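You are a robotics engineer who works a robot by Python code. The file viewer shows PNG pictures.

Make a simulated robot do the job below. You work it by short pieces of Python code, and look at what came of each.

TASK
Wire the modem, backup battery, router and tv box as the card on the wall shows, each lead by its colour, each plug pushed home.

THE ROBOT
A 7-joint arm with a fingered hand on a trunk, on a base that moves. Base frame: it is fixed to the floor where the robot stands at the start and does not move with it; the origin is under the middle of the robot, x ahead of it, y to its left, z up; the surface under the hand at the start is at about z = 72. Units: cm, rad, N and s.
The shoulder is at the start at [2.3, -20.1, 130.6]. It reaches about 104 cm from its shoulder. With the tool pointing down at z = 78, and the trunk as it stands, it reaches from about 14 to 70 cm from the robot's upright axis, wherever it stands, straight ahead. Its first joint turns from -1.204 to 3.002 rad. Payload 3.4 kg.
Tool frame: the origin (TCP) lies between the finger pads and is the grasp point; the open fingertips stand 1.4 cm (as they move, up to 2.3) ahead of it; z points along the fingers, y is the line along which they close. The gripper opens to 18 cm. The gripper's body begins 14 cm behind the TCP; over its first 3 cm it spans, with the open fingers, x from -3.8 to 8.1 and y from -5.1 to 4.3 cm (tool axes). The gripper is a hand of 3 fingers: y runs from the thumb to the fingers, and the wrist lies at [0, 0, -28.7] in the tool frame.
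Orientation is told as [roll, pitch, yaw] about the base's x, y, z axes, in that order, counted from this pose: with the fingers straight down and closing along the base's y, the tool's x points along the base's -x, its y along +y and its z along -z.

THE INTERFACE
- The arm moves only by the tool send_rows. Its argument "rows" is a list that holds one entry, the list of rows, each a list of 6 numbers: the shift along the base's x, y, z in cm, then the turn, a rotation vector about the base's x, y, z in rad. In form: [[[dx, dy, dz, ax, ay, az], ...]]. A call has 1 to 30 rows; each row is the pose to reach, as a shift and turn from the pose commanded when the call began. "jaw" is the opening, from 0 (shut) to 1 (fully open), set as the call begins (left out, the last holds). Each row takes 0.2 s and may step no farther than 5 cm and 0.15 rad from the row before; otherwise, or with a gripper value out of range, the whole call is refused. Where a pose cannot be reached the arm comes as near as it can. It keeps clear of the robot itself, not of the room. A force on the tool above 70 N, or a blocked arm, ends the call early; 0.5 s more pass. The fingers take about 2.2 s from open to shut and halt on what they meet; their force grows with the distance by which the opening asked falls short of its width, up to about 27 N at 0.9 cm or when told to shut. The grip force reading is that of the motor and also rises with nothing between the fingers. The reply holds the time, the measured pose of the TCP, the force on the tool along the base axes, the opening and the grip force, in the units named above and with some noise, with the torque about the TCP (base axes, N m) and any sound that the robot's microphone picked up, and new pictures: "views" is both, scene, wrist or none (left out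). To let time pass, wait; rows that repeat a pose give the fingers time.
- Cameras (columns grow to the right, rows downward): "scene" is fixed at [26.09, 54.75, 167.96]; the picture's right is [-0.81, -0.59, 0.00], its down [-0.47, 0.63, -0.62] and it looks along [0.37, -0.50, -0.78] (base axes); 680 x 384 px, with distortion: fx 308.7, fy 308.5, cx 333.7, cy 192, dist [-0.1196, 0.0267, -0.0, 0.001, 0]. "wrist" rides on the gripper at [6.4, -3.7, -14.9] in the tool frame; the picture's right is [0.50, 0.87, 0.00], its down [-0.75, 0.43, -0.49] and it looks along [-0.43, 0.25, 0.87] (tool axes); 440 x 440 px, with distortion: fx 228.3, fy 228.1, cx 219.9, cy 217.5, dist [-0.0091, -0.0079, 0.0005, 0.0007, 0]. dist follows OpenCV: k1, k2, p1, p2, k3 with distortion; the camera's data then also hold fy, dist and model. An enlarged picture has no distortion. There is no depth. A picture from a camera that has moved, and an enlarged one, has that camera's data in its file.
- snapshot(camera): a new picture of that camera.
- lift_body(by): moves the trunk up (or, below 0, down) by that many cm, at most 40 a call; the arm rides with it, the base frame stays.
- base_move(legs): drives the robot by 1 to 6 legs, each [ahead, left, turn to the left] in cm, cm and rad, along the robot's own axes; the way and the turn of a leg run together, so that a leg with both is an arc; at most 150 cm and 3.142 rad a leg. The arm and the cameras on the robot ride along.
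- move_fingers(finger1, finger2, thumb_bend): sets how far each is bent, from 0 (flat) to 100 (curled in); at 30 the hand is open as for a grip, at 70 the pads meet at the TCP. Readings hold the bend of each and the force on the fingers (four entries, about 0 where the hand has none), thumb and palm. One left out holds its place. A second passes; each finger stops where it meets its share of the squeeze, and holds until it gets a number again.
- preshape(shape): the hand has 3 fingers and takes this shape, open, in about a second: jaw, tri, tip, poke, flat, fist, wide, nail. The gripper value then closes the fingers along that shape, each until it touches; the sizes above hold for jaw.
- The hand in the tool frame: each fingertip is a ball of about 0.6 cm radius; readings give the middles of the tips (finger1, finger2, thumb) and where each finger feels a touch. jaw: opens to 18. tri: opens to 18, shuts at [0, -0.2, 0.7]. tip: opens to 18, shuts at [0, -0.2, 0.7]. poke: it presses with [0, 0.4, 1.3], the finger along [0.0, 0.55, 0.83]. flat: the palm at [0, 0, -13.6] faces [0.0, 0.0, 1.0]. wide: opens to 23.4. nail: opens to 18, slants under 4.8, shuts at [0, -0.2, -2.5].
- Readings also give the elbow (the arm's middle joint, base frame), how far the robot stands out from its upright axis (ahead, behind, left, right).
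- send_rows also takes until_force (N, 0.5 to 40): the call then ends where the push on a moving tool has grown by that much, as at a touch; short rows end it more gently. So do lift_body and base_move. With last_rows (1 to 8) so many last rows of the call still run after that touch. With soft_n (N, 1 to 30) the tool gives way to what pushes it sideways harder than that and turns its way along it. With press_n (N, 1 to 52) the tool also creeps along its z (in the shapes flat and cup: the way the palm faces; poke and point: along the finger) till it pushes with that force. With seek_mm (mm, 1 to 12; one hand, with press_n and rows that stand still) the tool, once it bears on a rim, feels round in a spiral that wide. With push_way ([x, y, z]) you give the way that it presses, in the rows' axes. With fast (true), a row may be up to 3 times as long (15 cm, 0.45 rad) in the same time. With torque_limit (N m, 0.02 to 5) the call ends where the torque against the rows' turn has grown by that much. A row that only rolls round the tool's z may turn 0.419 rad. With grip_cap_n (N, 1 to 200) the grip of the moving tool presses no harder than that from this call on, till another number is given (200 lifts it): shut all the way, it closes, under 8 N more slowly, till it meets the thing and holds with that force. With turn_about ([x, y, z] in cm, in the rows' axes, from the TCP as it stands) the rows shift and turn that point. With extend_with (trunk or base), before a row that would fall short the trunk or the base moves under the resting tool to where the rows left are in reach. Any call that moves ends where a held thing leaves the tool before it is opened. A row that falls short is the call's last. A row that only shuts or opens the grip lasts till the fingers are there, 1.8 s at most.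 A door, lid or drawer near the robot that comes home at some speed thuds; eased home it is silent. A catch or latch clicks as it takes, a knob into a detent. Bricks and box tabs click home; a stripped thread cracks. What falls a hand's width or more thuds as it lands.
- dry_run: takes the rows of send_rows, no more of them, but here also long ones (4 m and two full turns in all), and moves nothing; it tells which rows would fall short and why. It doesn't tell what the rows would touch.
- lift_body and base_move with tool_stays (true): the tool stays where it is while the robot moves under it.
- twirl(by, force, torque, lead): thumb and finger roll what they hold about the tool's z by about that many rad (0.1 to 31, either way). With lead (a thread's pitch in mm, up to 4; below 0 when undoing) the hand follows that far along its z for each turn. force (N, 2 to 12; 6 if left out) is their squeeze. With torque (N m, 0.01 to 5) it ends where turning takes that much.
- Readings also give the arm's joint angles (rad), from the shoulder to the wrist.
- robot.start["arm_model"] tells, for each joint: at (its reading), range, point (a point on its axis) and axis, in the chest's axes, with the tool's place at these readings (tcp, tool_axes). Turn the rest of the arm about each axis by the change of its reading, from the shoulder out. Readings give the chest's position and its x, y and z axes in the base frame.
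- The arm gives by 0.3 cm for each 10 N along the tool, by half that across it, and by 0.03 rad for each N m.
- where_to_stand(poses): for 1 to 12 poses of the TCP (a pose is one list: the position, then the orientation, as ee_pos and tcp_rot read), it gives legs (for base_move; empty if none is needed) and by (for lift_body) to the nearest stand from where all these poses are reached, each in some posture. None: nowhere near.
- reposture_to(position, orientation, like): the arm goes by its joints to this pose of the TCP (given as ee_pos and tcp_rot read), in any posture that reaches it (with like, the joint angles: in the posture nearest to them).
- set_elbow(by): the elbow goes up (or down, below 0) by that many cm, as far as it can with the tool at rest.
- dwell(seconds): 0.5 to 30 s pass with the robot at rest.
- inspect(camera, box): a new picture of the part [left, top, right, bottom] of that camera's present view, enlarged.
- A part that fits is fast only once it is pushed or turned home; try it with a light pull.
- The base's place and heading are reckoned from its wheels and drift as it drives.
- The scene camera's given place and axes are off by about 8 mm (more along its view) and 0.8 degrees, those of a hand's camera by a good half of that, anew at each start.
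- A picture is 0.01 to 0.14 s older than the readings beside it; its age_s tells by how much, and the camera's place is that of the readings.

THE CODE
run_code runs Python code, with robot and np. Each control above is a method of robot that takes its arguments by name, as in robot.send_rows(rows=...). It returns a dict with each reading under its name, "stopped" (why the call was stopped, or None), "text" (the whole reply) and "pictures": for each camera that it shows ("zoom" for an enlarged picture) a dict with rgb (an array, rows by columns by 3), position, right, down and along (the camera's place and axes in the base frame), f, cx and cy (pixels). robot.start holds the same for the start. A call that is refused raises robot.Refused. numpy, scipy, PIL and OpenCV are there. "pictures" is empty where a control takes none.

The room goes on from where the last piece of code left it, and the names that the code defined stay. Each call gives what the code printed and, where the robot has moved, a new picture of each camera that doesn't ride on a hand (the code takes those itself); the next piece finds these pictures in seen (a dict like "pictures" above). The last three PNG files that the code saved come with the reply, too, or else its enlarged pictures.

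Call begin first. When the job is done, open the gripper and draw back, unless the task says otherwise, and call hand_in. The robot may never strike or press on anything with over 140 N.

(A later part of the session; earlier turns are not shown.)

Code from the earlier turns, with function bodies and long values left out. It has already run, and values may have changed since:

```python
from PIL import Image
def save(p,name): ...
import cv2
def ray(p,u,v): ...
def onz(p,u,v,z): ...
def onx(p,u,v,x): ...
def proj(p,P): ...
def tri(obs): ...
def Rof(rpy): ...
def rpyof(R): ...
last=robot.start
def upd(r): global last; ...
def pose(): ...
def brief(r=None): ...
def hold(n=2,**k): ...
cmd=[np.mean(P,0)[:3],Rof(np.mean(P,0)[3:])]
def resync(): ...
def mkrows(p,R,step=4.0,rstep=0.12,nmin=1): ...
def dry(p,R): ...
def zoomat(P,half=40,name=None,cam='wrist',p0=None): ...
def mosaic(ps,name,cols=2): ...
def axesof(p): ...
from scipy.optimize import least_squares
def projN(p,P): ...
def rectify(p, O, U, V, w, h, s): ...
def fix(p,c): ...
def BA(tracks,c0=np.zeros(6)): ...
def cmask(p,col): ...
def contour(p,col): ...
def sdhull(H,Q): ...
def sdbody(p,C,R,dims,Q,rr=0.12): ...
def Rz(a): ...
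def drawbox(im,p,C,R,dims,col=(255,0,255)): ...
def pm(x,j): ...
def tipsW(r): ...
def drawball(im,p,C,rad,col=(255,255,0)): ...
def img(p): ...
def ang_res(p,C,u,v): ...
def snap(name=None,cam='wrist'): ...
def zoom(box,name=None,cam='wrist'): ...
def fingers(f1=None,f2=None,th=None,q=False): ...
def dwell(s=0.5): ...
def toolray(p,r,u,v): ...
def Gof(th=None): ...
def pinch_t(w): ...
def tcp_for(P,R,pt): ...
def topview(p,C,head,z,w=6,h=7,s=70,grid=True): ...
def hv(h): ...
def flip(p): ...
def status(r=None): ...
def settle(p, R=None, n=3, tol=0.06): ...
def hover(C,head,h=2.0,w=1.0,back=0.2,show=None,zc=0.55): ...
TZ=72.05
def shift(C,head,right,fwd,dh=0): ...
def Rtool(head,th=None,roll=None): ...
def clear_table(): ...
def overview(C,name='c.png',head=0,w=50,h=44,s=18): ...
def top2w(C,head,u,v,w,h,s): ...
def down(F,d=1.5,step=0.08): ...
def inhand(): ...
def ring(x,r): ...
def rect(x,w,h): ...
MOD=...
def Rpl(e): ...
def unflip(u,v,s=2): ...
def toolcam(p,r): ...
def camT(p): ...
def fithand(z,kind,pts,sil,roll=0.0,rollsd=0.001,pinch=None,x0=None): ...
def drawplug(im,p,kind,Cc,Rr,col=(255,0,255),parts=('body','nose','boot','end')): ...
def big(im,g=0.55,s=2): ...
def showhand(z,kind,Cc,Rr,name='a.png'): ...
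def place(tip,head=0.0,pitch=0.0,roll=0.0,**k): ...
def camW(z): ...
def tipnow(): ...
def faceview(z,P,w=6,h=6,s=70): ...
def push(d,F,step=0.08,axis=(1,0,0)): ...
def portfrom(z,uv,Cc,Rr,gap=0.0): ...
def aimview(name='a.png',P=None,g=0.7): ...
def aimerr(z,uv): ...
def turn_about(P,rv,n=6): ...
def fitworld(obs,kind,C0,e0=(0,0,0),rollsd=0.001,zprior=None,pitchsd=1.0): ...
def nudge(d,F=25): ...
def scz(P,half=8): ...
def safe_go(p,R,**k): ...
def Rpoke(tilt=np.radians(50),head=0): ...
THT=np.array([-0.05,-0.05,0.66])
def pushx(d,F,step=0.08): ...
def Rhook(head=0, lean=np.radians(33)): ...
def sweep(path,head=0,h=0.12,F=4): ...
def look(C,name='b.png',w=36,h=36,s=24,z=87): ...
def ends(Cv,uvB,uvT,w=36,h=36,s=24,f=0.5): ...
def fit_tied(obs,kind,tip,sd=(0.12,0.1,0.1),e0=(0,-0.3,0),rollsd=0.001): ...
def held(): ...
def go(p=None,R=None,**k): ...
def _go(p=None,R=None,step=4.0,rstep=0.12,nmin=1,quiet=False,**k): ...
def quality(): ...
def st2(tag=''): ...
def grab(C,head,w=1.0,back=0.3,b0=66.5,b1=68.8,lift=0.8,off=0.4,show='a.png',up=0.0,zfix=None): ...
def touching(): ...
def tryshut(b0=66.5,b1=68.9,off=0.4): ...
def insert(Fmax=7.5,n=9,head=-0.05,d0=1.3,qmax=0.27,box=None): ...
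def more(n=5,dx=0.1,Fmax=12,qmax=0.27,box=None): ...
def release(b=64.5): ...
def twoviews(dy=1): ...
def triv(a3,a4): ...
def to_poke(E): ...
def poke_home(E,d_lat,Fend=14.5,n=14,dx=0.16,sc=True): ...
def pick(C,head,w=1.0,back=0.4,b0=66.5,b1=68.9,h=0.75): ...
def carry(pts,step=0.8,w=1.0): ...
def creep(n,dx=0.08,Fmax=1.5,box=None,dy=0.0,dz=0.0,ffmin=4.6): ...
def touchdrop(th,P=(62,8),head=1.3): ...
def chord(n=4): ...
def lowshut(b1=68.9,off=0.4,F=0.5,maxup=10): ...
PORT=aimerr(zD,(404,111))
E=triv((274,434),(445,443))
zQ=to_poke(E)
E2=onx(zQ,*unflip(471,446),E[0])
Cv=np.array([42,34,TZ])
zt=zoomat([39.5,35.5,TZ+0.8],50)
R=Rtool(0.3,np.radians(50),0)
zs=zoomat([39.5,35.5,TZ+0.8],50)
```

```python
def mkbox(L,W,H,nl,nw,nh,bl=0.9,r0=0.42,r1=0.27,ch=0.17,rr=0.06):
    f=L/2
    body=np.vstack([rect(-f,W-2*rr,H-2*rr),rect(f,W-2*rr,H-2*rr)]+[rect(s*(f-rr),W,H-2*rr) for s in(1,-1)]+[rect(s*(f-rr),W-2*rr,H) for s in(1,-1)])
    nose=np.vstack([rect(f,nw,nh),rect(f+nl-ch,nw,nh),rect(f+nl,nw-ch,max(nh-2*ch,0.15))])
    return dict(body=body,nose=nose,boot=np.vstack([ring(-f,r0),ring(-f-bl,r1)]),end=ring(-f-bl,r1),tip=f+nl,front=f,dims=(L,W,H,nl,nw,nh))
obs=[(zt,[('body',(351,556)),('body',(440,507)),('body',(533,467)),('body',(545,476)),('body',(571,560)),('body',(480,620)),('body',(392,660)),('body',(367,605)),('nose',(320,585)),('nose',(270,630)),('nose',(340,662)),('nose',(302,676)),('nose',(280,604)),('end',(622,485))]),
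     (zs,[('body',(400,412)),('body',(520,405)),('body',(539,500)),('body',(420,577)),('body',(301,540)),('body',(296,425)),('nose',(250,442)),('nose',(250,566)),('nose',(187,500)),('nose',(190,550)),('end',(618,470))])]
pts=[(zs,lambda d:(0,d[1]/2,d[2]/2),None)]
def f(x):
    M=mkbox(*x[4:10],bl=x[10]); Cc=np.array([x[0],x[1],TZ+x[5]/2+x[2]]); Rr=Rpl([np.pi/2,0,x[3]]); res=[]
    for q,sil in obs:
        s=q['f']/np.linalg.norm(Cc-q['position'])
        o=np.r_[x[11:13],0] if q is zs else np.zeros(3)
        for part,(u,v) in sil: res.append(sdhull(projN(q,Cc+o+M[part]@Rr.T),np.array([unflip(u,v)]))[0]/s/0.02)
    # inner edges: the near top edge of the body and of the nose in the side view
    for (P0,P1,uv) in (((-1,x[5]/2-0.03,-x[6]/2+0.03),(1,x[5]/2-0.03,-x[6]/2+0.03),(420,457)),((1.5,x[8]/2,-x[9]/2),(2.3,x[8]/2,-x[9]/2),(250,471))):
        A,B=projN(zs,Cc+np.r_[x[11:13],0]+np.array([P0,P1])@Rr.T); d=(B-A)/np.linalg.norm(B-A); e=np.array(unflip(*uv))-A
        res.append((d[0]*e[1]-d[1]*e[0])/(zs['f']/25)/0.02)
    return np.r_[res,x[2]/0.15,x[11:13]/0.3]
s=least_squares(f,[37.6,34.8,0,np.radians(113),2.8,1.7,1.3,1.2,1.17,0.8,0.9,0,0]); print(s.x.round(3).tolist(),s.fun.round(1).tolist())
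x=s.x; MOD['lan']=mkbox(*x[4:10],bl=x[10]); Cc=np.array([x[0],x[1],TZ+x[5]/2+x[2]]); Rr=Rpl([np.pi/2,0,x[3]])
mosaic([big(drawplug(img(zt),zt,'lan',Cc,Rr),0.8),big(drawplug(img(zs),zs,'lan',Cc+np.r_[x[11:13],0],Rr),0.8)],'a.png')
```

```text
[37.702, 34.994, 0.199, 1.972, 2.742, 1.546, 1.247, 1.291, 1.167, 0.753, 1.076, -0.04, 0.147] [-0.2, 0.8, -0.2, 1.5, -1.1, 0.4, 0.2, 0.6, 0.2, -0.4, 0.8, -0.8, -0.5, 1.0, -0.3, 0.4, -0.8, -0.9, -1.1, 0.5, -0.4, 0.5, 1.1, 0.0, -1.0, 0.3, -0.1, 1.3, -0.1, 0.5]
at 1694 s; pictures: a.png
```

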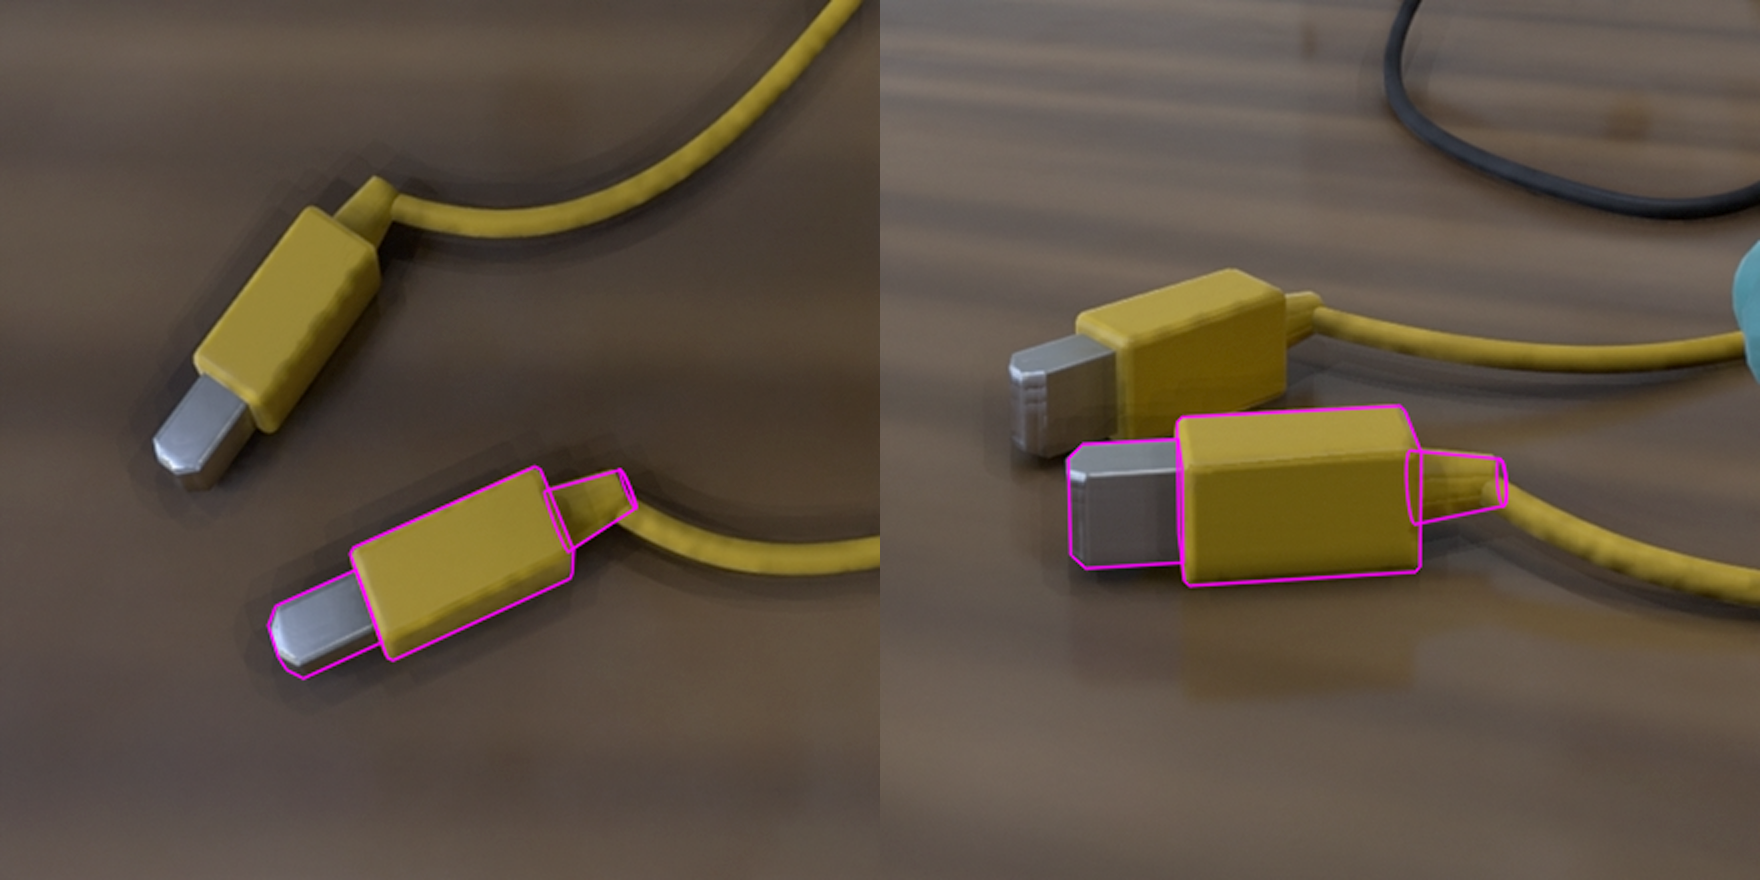

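```python
MOD['lan']=mkbox(2.8,1.58,1.28,1.3,1.17,0.78,bl=0.92); MOD['lan']['hole']=rect(0,1.28,0.9)
C1,R1=fitworld([(zt,[],[('body',(195,355)),('body',(255,277)),('body',(310,207)),('body',(379,265)),('body',(325,360)),('body',(272,433)),('nose',(180,403)),('nose',(153,445)),('nose',(190,490)),('nose',(235,450))]),(zs,[],[('body',(275,293)),('body',(350,268)),('body',(405,340)),('body',(197,322)),('nose',(165,345)),('nose',(132,400)),('nose',(165,457))])],'lan',[41.3,37.6,72.85],(np.pi/2,0,np.radians(144)),pitchsd=0.001)
h1=np.arctan2(R1[1,0],R1[0,0]); print(np.degrees(h1))
go(cmd[0]+[3,0,10],step=2,quiet=True)
safe_go([42,33,88],Rtool(0.6,np.radians(20),0),step=2,quiet=True)
R=Rtool(h1); print(dry(tcp_for(C1+[1,1,0],R,pinch_t(1.5)),R)[:300])
R=Rhook(h1-np.pi/2); print(dry(C1-R@THT,R)[:300])
```

```text
world [41.   37.64 73.05] [1.57, 0.0, 2.556] res [-4.0, -4.7, -0.8, 2.7, -0.6, -1.1, -1.4, -4.1, -8.2, -1.6, -0.9, 0.8, -7.8, 2.3, 1.0, 0.7, -0.7, -0.5, 0.1]
146.4659378986951
NOT MOVED: would fall short: row 2, 3 (row 2: the arm would meet the robot's body; short by 1.2 cm and 0.105 rad; another posture of the arm reaches the last pose; with extend_with the robot looks for a place from which the rows are in reach)
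fingertips at the last pose, as now bent (base frame): [[37.4, 35.4, 86.6], [52.1, 39.9, 94.3], [42.5, 27.9, 86.6]]
every row is in reach
fingertips at the last pose, as now bent (base frame): [[40.6, 33.9, 72.3], [31.7, 45.1, 81.8], [45.6, 41.4, 72.4]]
every row is in reach
fingertips at the last pose, as now bent (base frame): [[43.4, 33.2, 71.7], [27.0, 38.3, 71.2], [43.2, 41.1, 76.0]]
at 1697 s; pictures: scene
```

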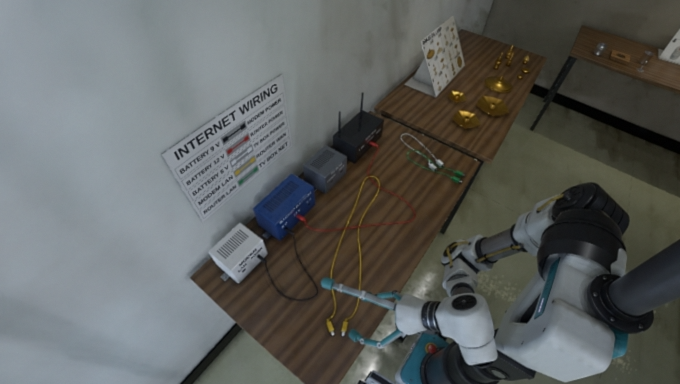

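```python
print(last['elbow'],last['joint angles'])
r=safe_go([46,28,93],cmd[1],step=2,quiet=True); print(last['elbow'])
r=safe_go([50,28,92],Rtool(0.3,np.radians(20),0),step=2,quiet=True); print(last['elbow'])
upd(robot.set_elbow(by=15)); dwell(); resync(); print(last['elbow'],last['joint angles'])
```

```text
[18.42, 1.47, 84.35] [0.454, 0.054, -1.581, 2.365, -0.503, -2.012, 0.0]
[13.56, 3.12, 83.01]
[40.19, -10.48, 111.33]
[40.28, -10.94, 125.32] [1.777, 0.374, -1.813, 2.236, 1.203, -1.351, 0.585]
at 1704 s; pictures: scene
```

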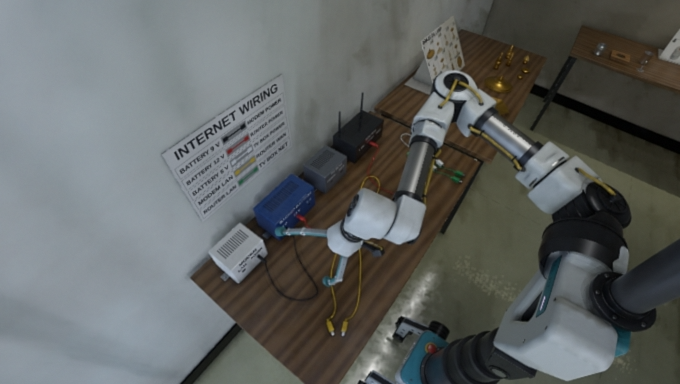

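```python
def tip_pre(C,d,head,gap=1.4,W=1.28,hb=1.15):
    if last['shape']!='poke': upd(robot.preshape(shape='poke')); dwell(1); resync()
    R=Rhook(head); u=np.array([np.cos(d),np.sin(d),0]); p0=np.array([C[0],C[1],TZ+hb])-u*(W/2+gap)
    if safe_go(p0+[0,0,7]-R@THT,R,step=2,quiet=True) is None: return
    dwell(); resync()
    go(p0+[0,0,1.5]-R@THT,R,step=1,quiet=True); go(p0-R@THT,R,step=0.3,until_force=2.5,quiet=True); dwell(); st2()
    return zoomat(np.array([C[0],C[1],TZ+0.8]),45)
z=tip_pre(C1,h1-np.pi/2,h1-np.pi/2)
mosaic([big(drawplug(img(z),z,'lan',C1-[0,0,0.15],R1),0.8),cv2.resize(scz(C1,10),(880,880))],'a.png')
```

```text
z 73.73 F [0.07, -0.02, 0.29] ff 0.1 0.0 tipz [77.12 73.13] q None tips [1.27, 0.85, -4.58] [-0.03, -0.01, 0.72]
at 1716 s; pictures: scene, a.png
```

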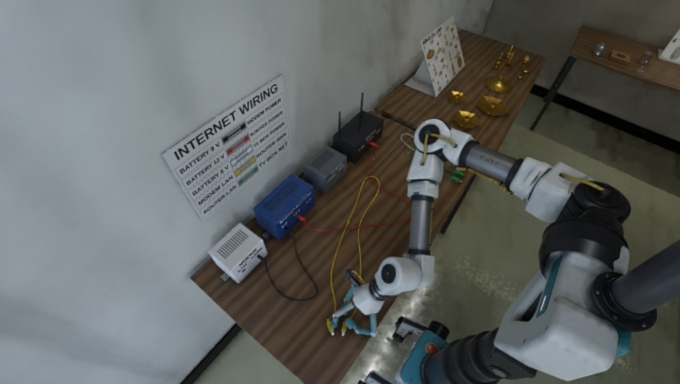

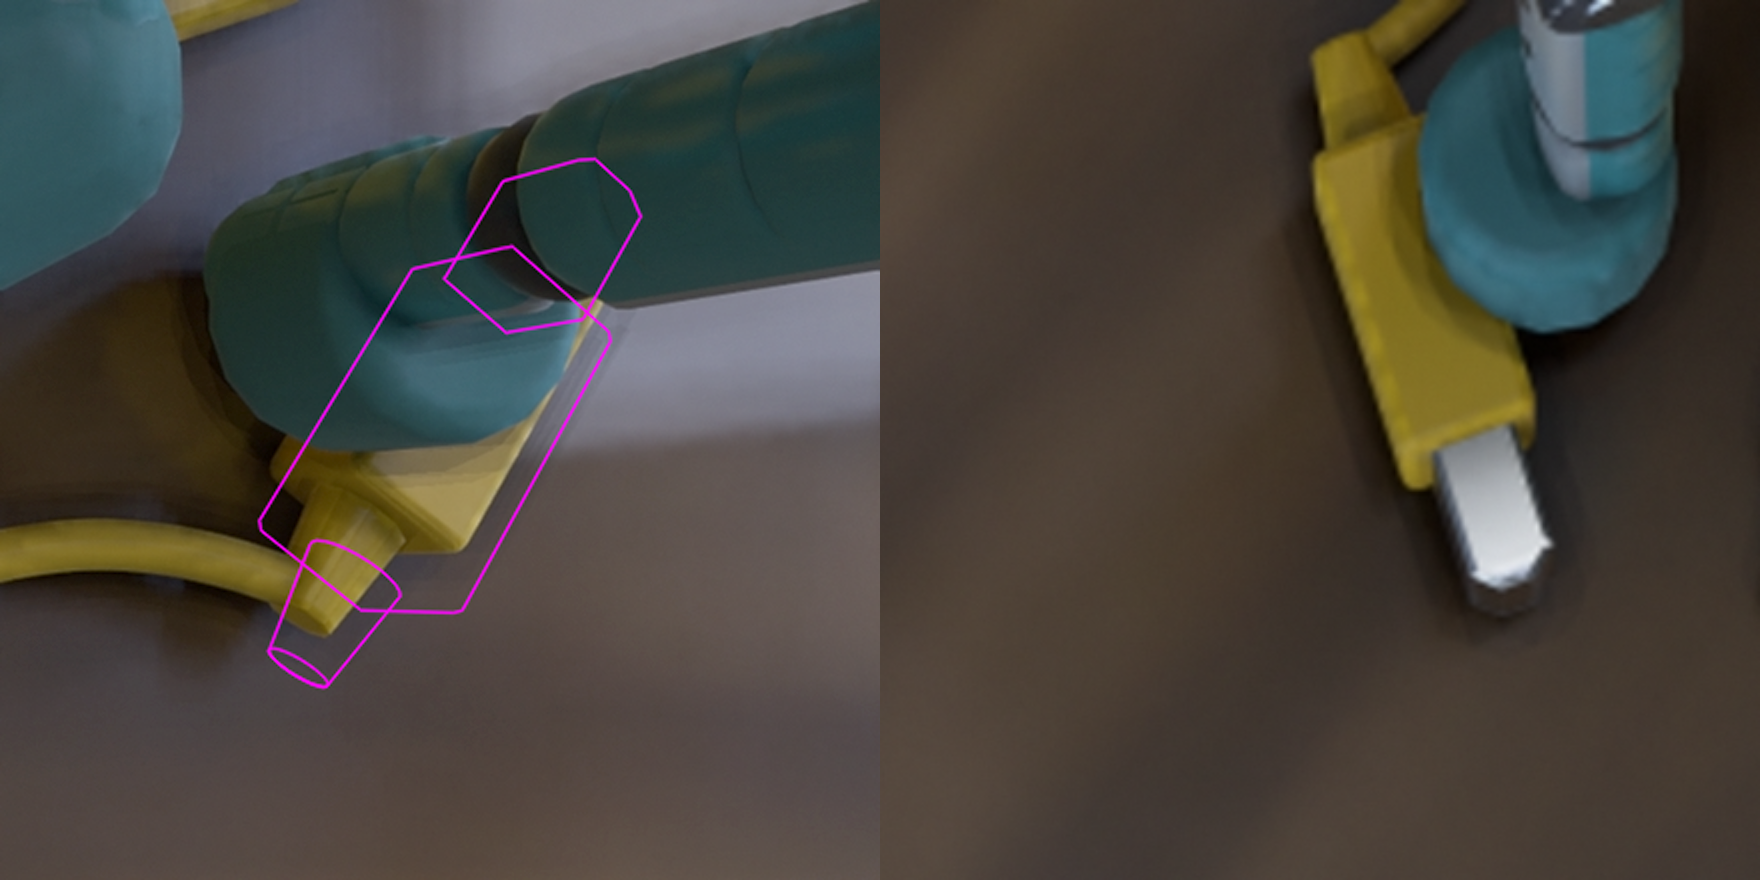

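```python
def tip_do(C,d,steps=((0.5,0),(0.4,0.05),(0.4,0.2),(0.4,0.2),(0.4,0.15),(0.3,0.1))):
    u=np.array([np.cos(d),np.sin(d),0]); ims=[]
    for s,dz in steps:
        r=go(cmd[0]+s*u+[0,0,dz],nmin=3,until_force=3,quiet=True); dwell(); ims.append(scz(C,10)); print(last['mean force'],last['finger forces'][4],last.get('touch'),last.get('heard'))
        if r['stopped']: break
    mosaic(ims,'a.png',3)
tip_do(C1,h1-np.pi/2)
```

```text
[0.05, -0.01, 0.14] 0.0 None None
[0.14, -0.13, -0.08] 0.1 None None
[-0.08, 0.13, -0.33] 0.1 None None
[-0.12, -0.21, -0.02] 0.1 None None
[-0.06, 0.02, 0.12] 0.1 None None
[-0.05, 0.14, 0.16] 0.1 None None
at 1726 s; pictures: scene, a.png
```

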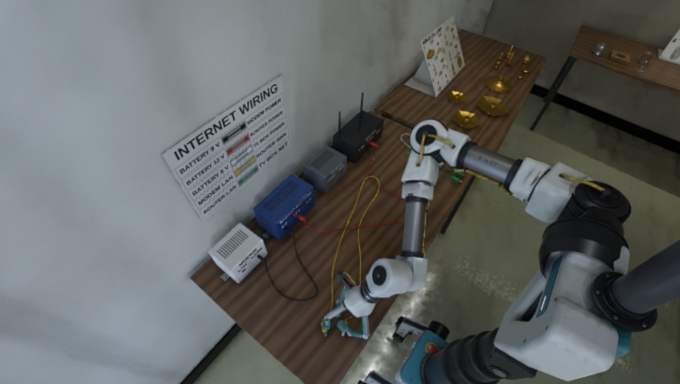

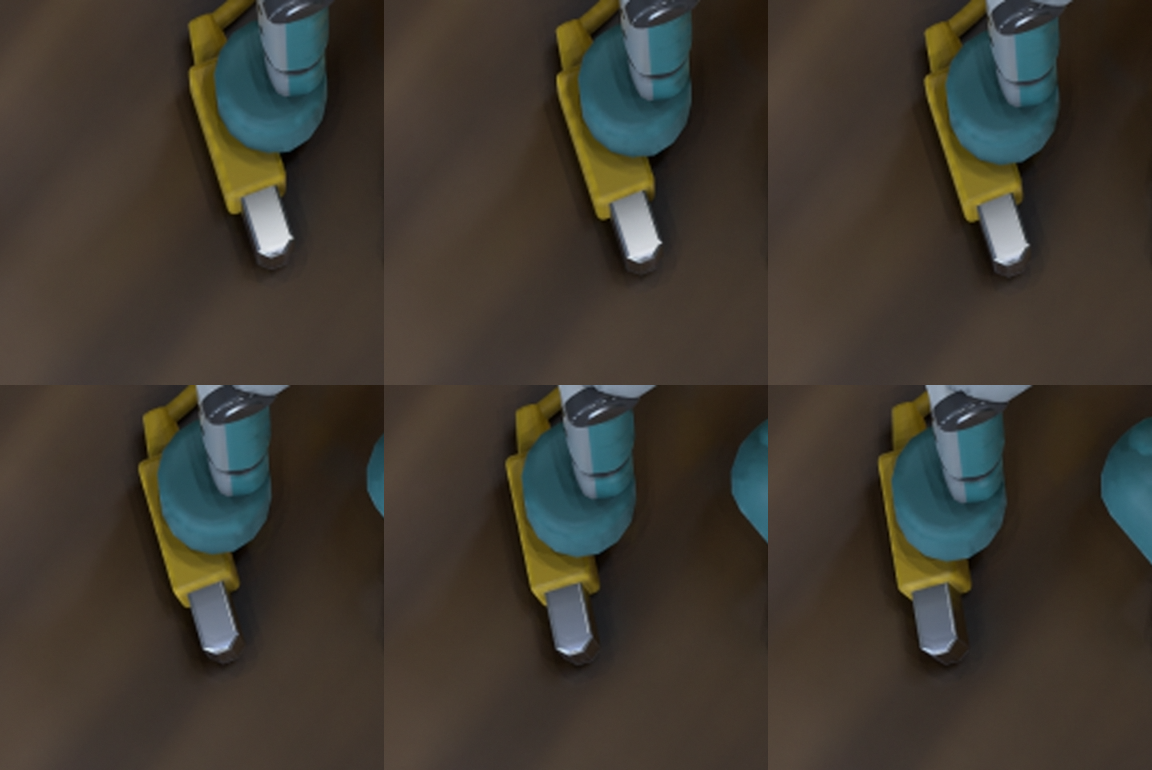

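```python
u=np.array([np.cos(h1-np.pi/2),np.sin(h1-np.pi/2),0])
go(cmd[0]-0.6*u+[0,0,0.5],quiet=True,nmin=2); go(cmd[0]+[0,0,9],step=1.5,quiet=True)
upd(robot.preshape(shape='tip')); fingers(58,0,58.2,q=True); dwell(); resync()
C=C1+2.5*u; h=h1-0.1
R=Rtool(h); r=safe_go(tcp_for(C+[0,0,7],R,pinch_t(1)),R,step=2,quiet=True); dwell(); resync()
if r is not None: z=hover(C,h,h=3.0,show='a.png',zc=1.58); print(last['elbow'],last['joint angles'])
```

```text
[42.12, -1.06, 116.72] [1.555, 0.113, -1.897, 1.637, 1.906, -0.977, -2.152]
at 1735 s; pictures: scene, a.png
```

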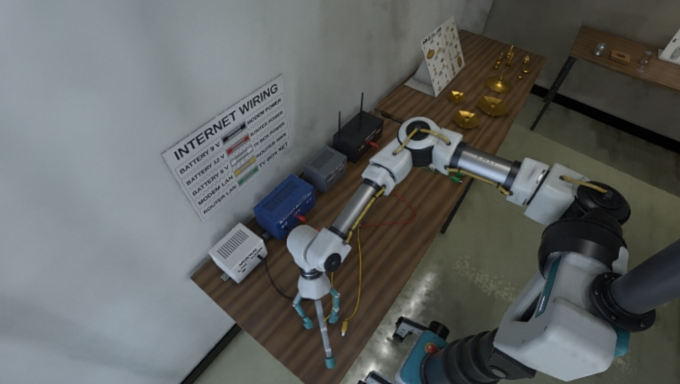

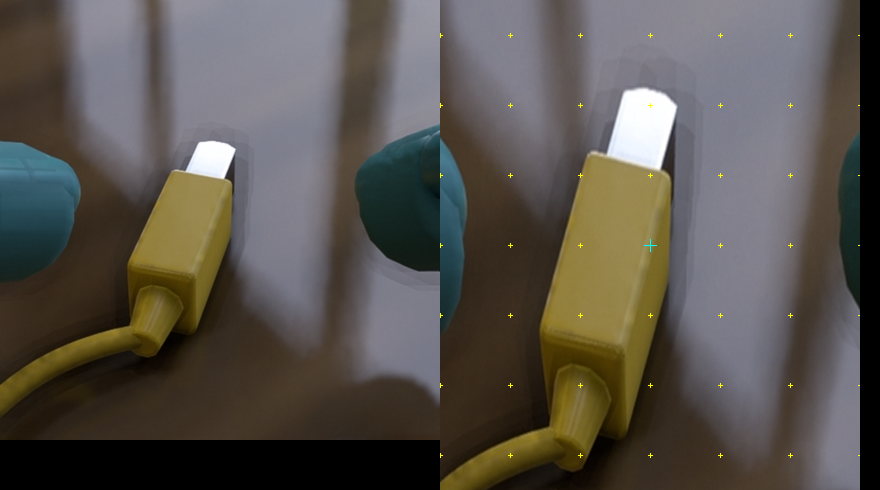

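```python
C,h=shift(C,h,-0.63,-0.07,-0.255)
def tipover(C,h,side=1,W=1.28,hb=1.3,gap=0.5,steps=((0.45,0),(0.3,0.15),(0.3,0.18),(0.3,0.15),(0.3,0.1),(0.25,0.05)),back=0.15):
    # side=1: finger 1 (left) pushes to the right; side=-1: the thumb pushes to the left
    a,l=hv(h); R=Rtool(h); k=0 if side>0 else 2
    ft=np.mean([dwell()['fingertips'][k] for i in range(1)],0)
    p0=np.array([C[0],C[1],TZ+hb])+side*l*(W/2+0.45+gap)-back*a
    go(p0+[0,0,2.2]-R@ft,R,step=1,quiet=True); dwell(); resync()
    go(p0-R@ft,R,step=0.35,until_force=2.5,quiet=True); dwell(); st2()
    P=np.array([C[0],C[1],TZ+0.8])-side*l*0.6; ims=[big(zoomat(P,45)['rgb'],0.9,1)]
    for s,dz in steps:
        r=go(cmd[0]-side*s*l+[0,0,dz],nmin=3,until_force=3,quiet=True); dwell(); ims.append(big(zoomat(P,45)['rgb'],0.9,1))
        if r['stopped'] or max(last['finger forces'])>1.5: st2('halt'); break
    mosaic(ims,'a.png',4)
tipover(C,h)
```

```text
z 74.9 F [0.0, 0.25, -0.39] ff 0.0 0.1 tipz [73.42 73.55] q None tips [3.05, 1.8, 0.72] [0.02, -3.42, 0.68]
at 1750 s; pictures: scene, a.png
```

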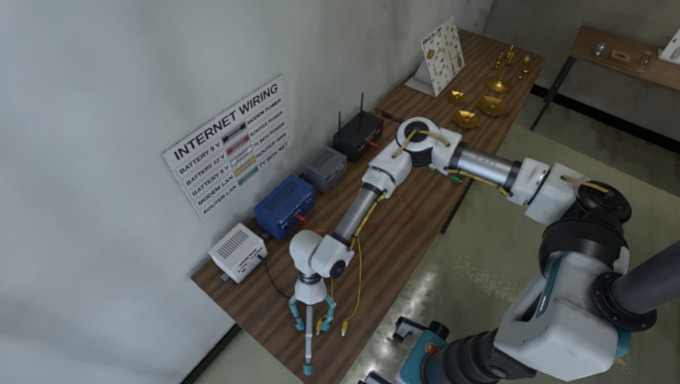

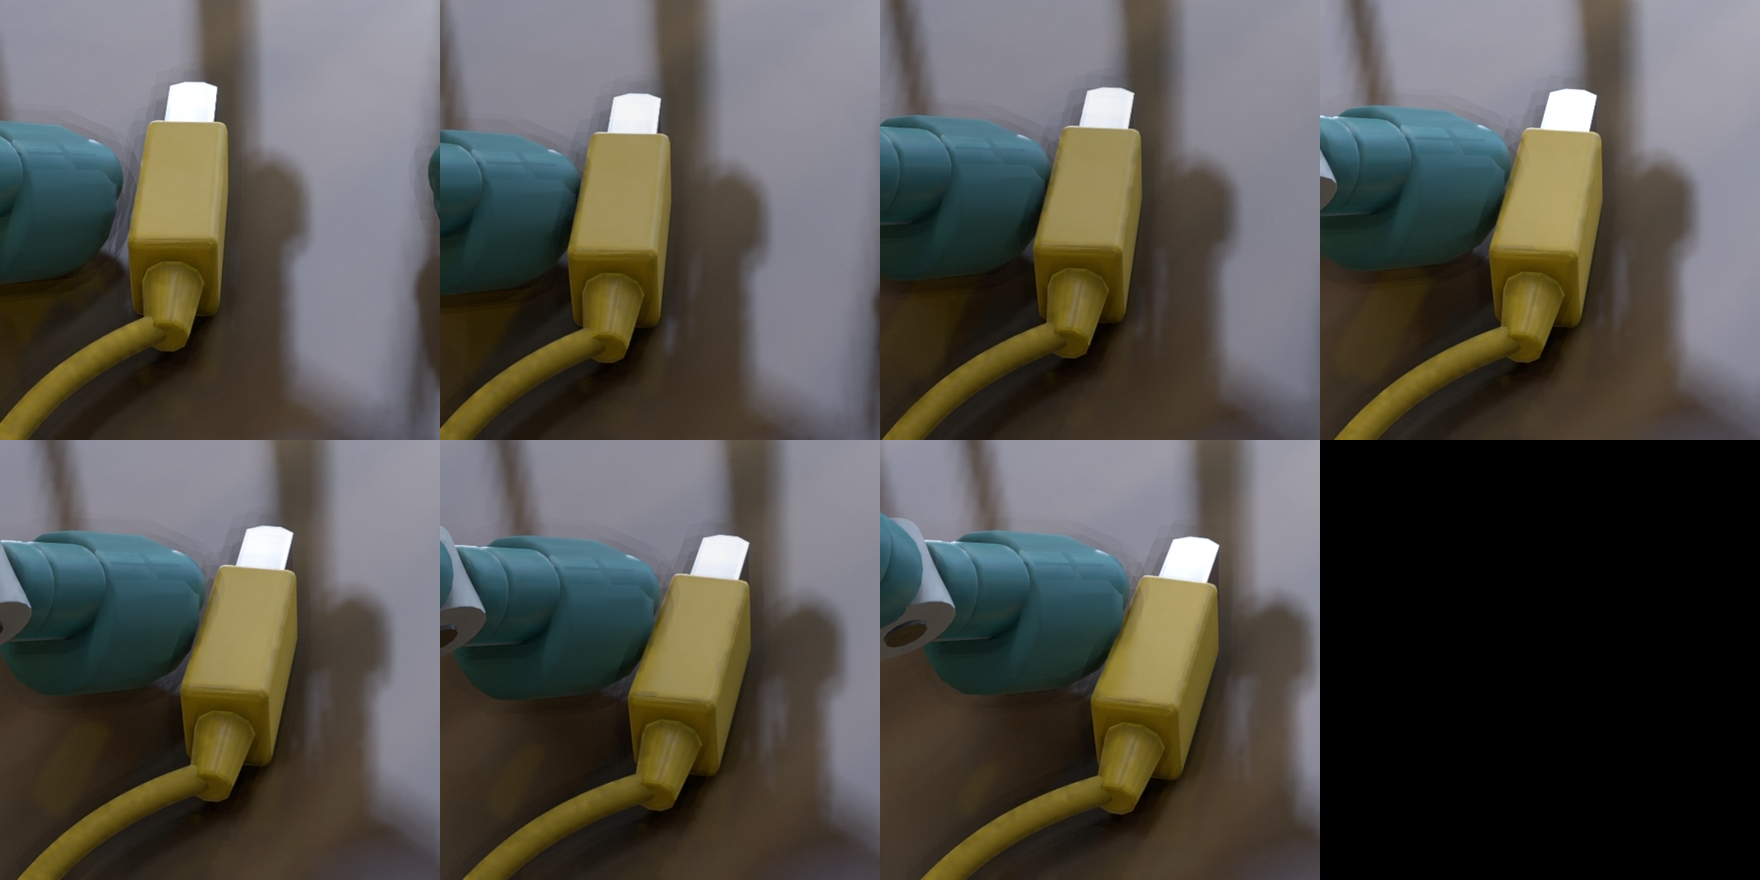

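```python
a,l=hv(h); go(cmd[0]+0.4*l+[0,0,2],quiet=True,nmin=3)
C,h=shift(C,h,1.2,0,-0.17); z=hover(C,h,h=3.0,show='a.png',zc=1.58)
```

```text
at 1752 s; pictures: scene, a.png
```

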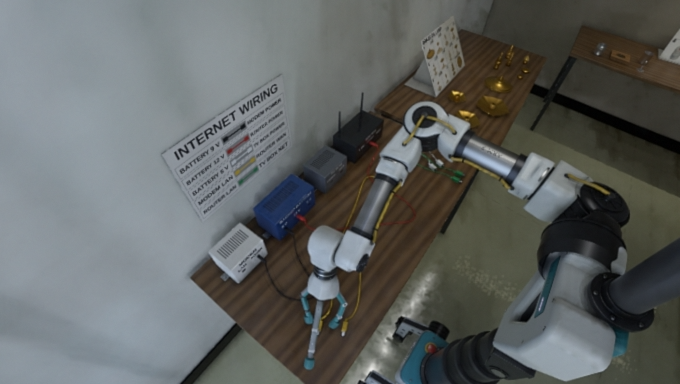

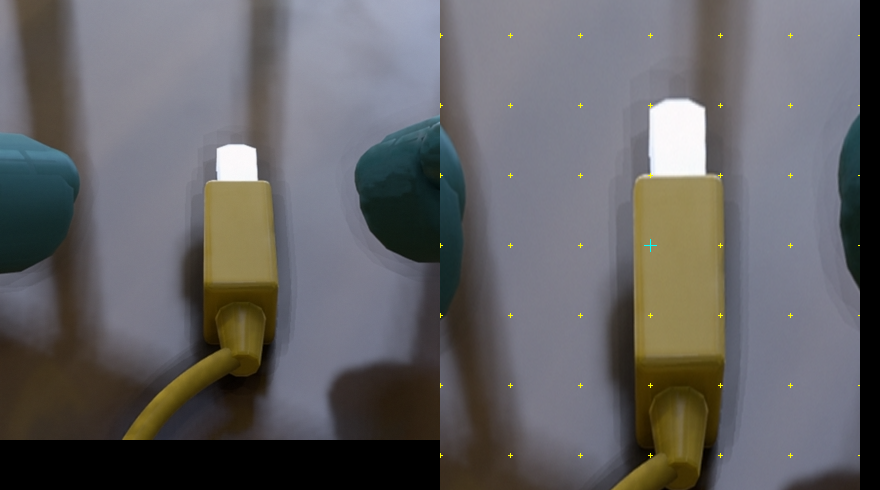

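```python
C,h=shift(C,h,0.41,-0.36,0.01)
def roll_pre(C,h,side=-1,W=1.28,H=1.58,e=0.3,inw=0.15):
    # side=-1: the thumb (right) presses near the right edge; side=+1: finger 1 near the left edge
    a,l=hv(h); R=Rtool(h); k=0 if side>0 else 2
    ft=np.array(last['fingertips'][k])
    p0=np.array([C[0],C[1],TZ+H+0.77])+side*l*(W/2-e+inw)
    go(p0+[0,0,1.0]-R@ft,R,step=1,quiet=True); dwell()
    go(p0+[0,0,0.3]-R@ft,R,step=0.3,quiet=True,until_force=2.5); dwell()
    for i in range(25):
        if last['finger forces'][0 if side>0 else 4]>0.7: break
        go(cmd[0]-[0,0,0.05],quiet=True); dwell()
    st2(); t=last.get('touch')
    if t and t[-1 if k else 0] is not None:
        P=np.array(last['ee_pos'])+cmd[1]@np.array(t[-1 if k else 0]); print('contact fwd,left,z',(P-C)@a,(P-C)@l,P[2]-TZ)
    z=zoomat(np.array([C[0],C[1],TZ+0.8]),45); mosaic([big(z['rgb'],0.9,1),cv2.resize(scz(C,8),(440,440))],'a.png')
roll_pre(C,h)
```

```text
z 75.8 F [0.41, -0.08, 0.59] ff 0.1 1.4 tipz [74.32 74.4 ] q None tips [3.05, 1.8, 0.72] [-0.03, -3.27, 0.8]
contact fwd,left,z 0.053096996135889564 -0.4533347976923564 1.5122009012059863
at 1759 s; pictures: scene, a.png
```

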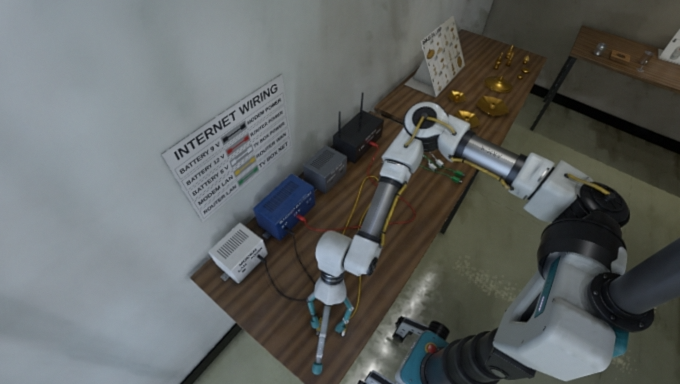

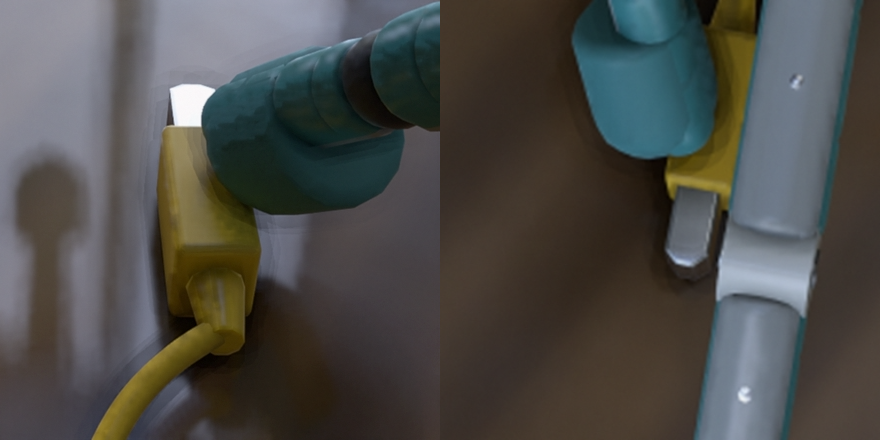

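```python
def roll_do(C,h,side=-1,n=7,s=0.22):
    a,l=hv(h); k=0 if side>0 else 4; ims=[]; P=np.array([C[0],C[1],TZ+0.8])+side*l*0.6
    for i in range(n):
        f=last['finger forces'][k]; dz=-0.06 if f<0.7 else (0.05 if f>3 else 0)
        r=go(cmd[0]+side*s*l+[0,0,dz],nmin=3,until_force=5,quiet=True); dwell(); ims.append(big(zoomat(P,45)['rgb'],0.9,1))
        print(i,'ff',last['finger forces'][k],'F',last['mean force'],'z',last['ee_pos'][2],last.get('heard'))
        if r['stopped'] or last['finger forces'][k]>6: break
    mosaic(ims[-8:],'a.png',4)
roll_do(C,h)
```

```text
0 ff 0.1 F [0.1, -0.24, 0.2] z 75.8 None
1 ff 0.0 F [0.1, -0.13, 0.34] z 75.86 None
2 ff 0.1 F [-0.05, -0.28, 0.17] z 75.69 None
3 ff 0.0 F [-0.14, -0.26, 0.02] z 75.53 None
4 ff 0.1 F [-0.44, -0.17, -0.07] z 75.5 None
5 ff 0.0 F [0.13, -0.08, -0.13] z 75.43 None
6 ff 0.0 F [0.29, 0.02, -0.12] z 75.47 None
at 1770 s; pictures: scene, a.png
```

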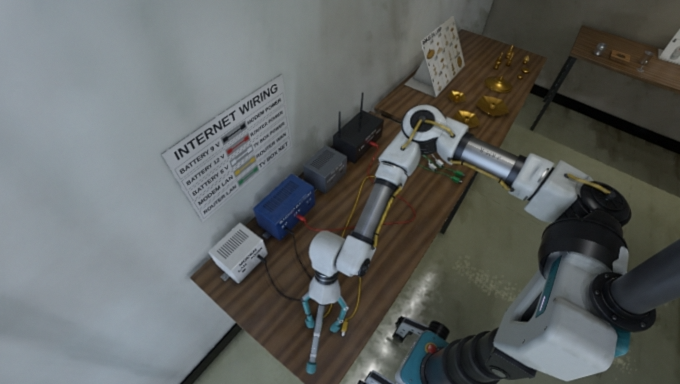

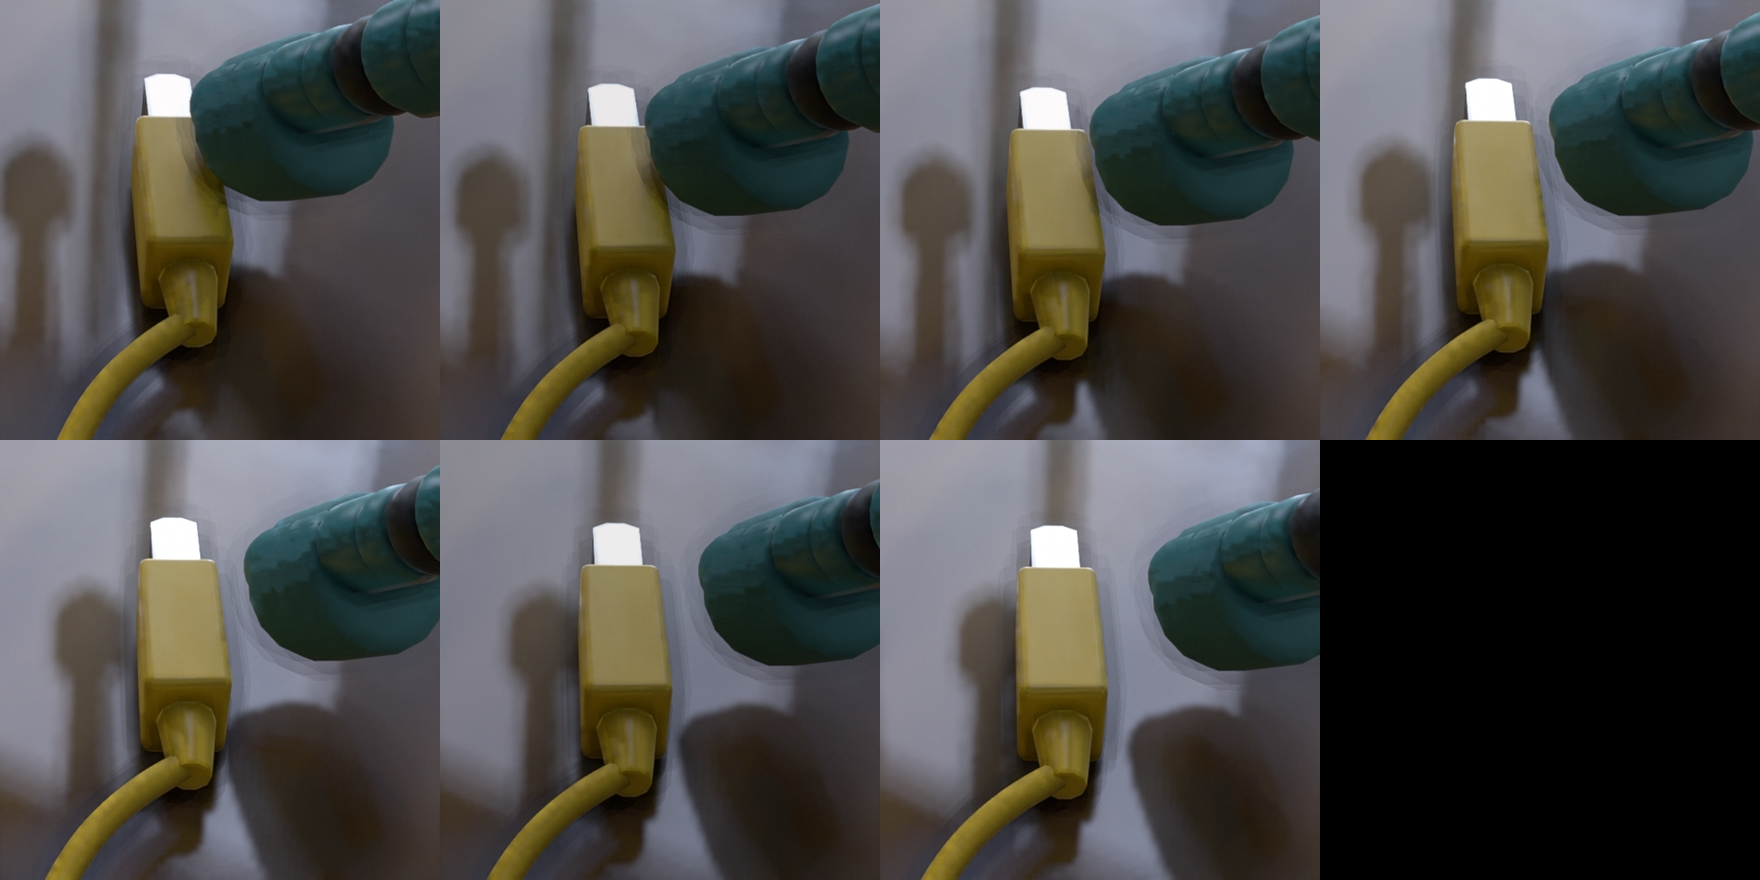

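```python
go(cmd[0]+[0,0,1.2],quiet=True,nmin=3); dwell(); resync()
roll_pre(C,h,e=0.55)
def drag(d,dist,F=3,step=0.1):
    n=int(round(dist/step)); rows=[[0,0,0,0,0,0]]*3+[list(map(float,np.r_[d*step*(i+1),0,0,0])) for i in range(n)]
    r=upd(robot.send_rows(rows=[rows],press_n=F,push_way=[0,0,-1])); print(r['stopped'],r.get('heard'),r['ee_pos'],r['force'],r['finger forces'],r.get('touch')); dwell(); resync()
a,l=hv(h); ims=[]
for i in range(3):
    drag(-l,0.4); ims.append(big(zoomat(np.array([C[0],C[1],TZ+0.8])-0.6*l,45)['rgb'],0.9,1))
    if last['finger forces'][4]<0.5: break
mosaic(ims,'b.png',3)
```

```text
z 75.71 F [-0.53, -0.32, 3.51] ff 0.0 3.2 tipz [74.21 74.39] q None tips [3.05, 1.8, 0.72] [-0.01, -3.42, 0.69]
contact fwd,left,z -0.10951281359160656 -0.3615690653687485 1.4167578920041564
None None [40.9, 39.7, 75.62] [-0.6, 0.8, 0.9] [0.0, 0.0, 0.0, 0.0, 0.5, 0.0] [None, None, [0.34, -3.61, 1.17]]
at 1784 s; pictures: scene, a.png, b.png
```

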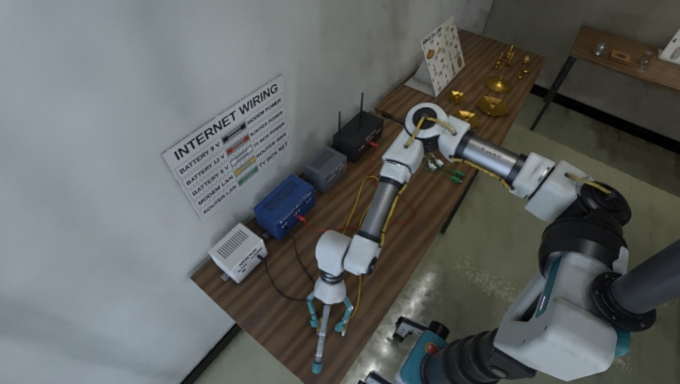

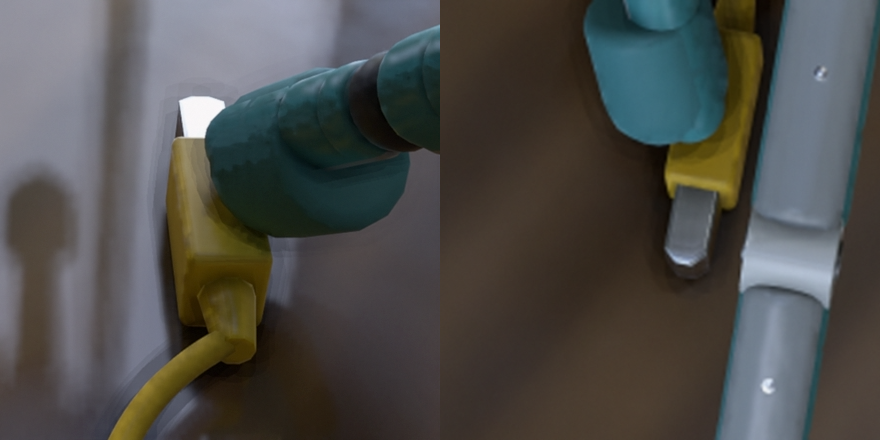

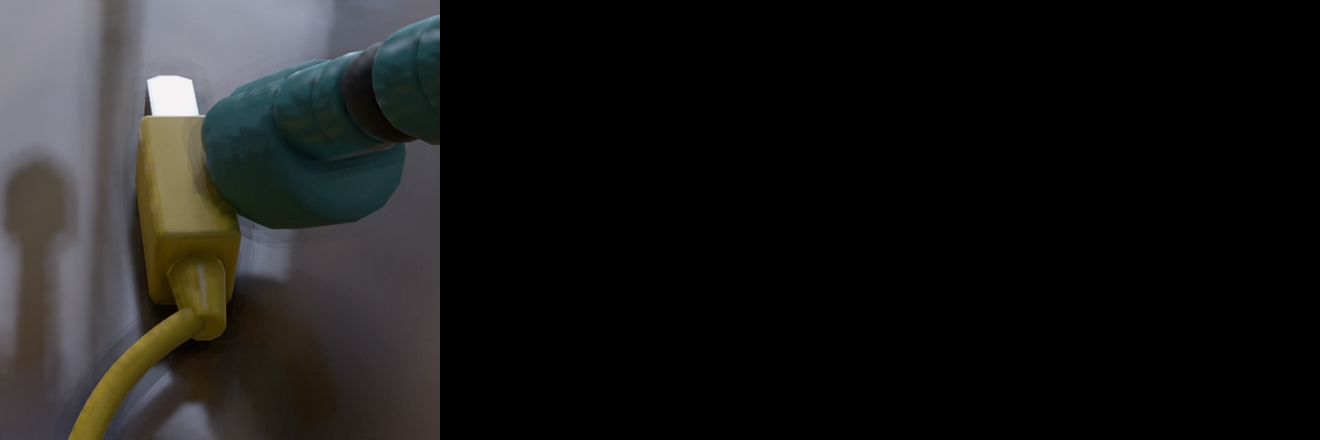

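```python
go(cmd[0]+[0,0,8],step=1.5,quiet=True); upd(robot.preshape(shape='poke')); dwell(1); resync()
LEAN=np.radians(46)
def hook_view(C,h,side=-1,W=1.28,H=1.58,kind='lan'):
    a,l=hv(h); R=Rhook(h+side*np.pi/2,LEAN); p0=np.array([C[0],C[1],TZ+H+0.6])
    if safe_go(p0+[0,0,6]+side*l*1.5-R@THT,R,step=2,quiet=True) is None: return
    dwell(); resync(); go(p0+[0,0,1.0]+side*l*1.5-R@THT,R,step=1,quiet=True); dwell()
    z=zoomat(np.array([C[0],C[1],TZ+0.8]),45); im=drawplug(img(z),z,kind,np.array([C[0],C[1],TZ+H/2]),Rpl([np.pi/2,0,h])); drawball(im,z,tipsW(last)[2],0.6)
    Image.fromarray(big(im,0.9)).save('a.png'); return z
z=hook_view(C,h); print(last['elbow'],tipsW(last))
```

```text
[41.54, 2.53, 112.54] [[41.57 37.21 78.31]
 [40.31 39.53 78.36]
 [44.89 40.38 75.26]]
at 1794 s; pictures: scene, a.png
```

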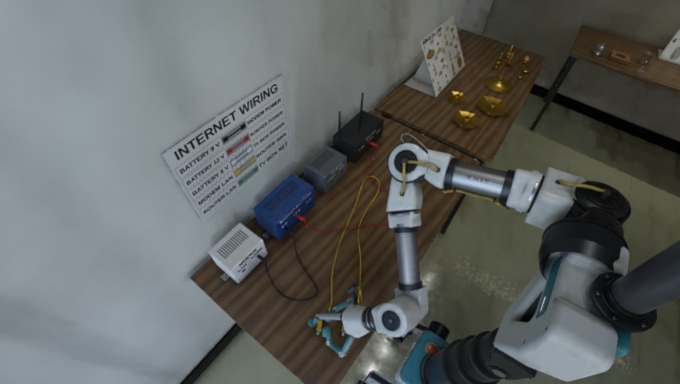

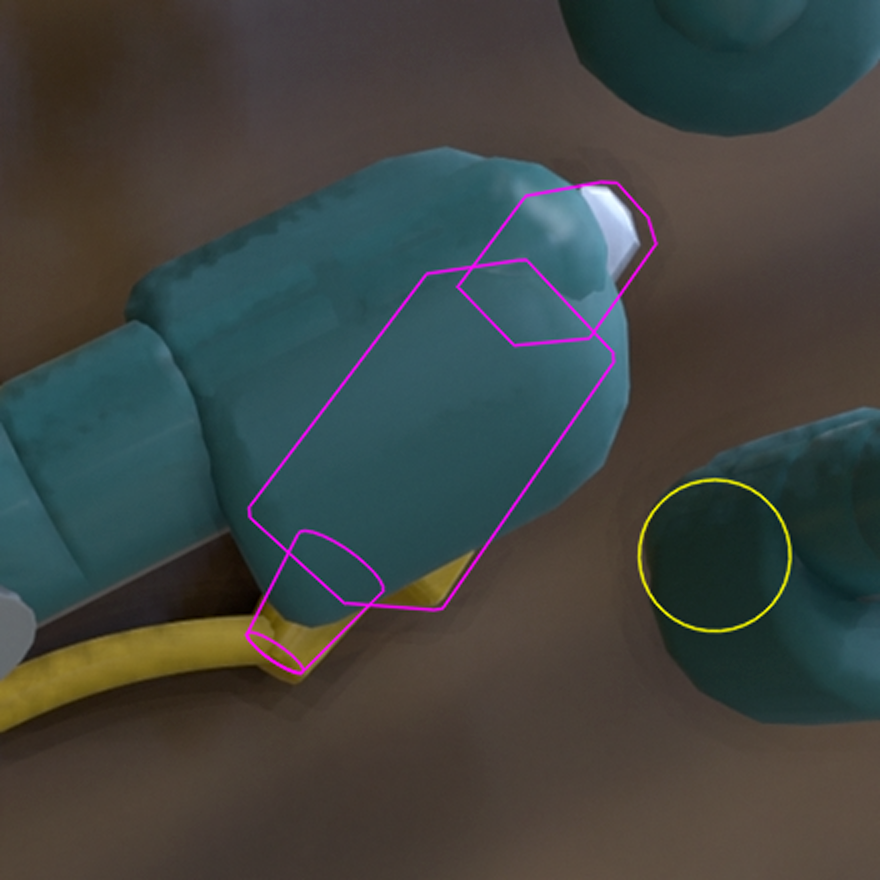

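```python
def hook_touch(C,h,side=-1,W=1.28,H=1.58,e=0.33):
    a,l=hv(h); R=cmd[1].copy(); p0=np.array([C[0],C[1],TZ+H+0.6])+side*l*(W/2-e)
    go(p0+[0,0,1.0]-R@THT,R,step=0.7,quiet=True); go(p0+[0,0,0.25]-R@THT,R,step=0.3,quiet=True,until_force=2.5); dwell()
    for i in range(25):
        if last['finger forces'][4]>0.7: break
        go(cmd[0]-[0,0,0.05],quiet=True); dwell()
    st2(); t=last.get('touch')
    if t and t[-1] is not None:
        P=np.array(last['ee_pos'])+cmd[1]@np.array(t[-1]); o=cmd[1]@(np.array(t[-1])-last['fingertips'][2]); print('contact fwd,left,z',(P-C)@a,(P-C)@l,P[2]-TZ,'from ball',o@a,o@l,o[2])
a,l=hv(h); C=C+0.08*l
hook_touch(C,h); ims=[scz(C,8)]
for i in range(4):
    drag(-l,0.3); ims.append(scz(C,8))
    if last['finger forces'][4]<0.3: break
mosaic(ims,'b.png',4)
```

```text
z 74.61 F [0.09, 0.13, 1.63] ff 0.0 1.9 tipz [77.2  74.07] q None tips [1.28, 0.83, -4.6] [0.0, 0.03, 0.74]
contact fwd,left,z -0.07166426025265843 -0.23832936495994375 1.5098675724512276 from ball 0.04000000000000001 -0.1009186030079207 -0.5145050393989642
None None [43.45, 39.62, 74.52] [-0.9, 0.5, 3.0] [0.1, 0.0, 0.0, 0.0, 3.1, 0.1] [None, None, [0.02, 0.3, 0.99]]
None None [43.61, 39.79, 74.7] [1.0, 0.5, 1.8] [0.0, 0.0, 0.1, 0.0, 2.6, 0.0] [None, None, [-0.05, 0.44, 1.02]]
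None None [43.94, 39.91, 74.56] [1.0, -0.1, 2.2] [0.0, 0.1, 0.0, 0.1, 2.1, 0.1] [None, None, [0.05, 0.56, 0.95]]
None None [44.27, 39.99, 74.34] [1.8, 0.3, 3.7] [0.0, 0.1, 0.0, 0.1, 2.7, 0.1] [None, None, [-0.04, 0.52, 0.82]]
at 1811 s; pictures: scene, b.png
```

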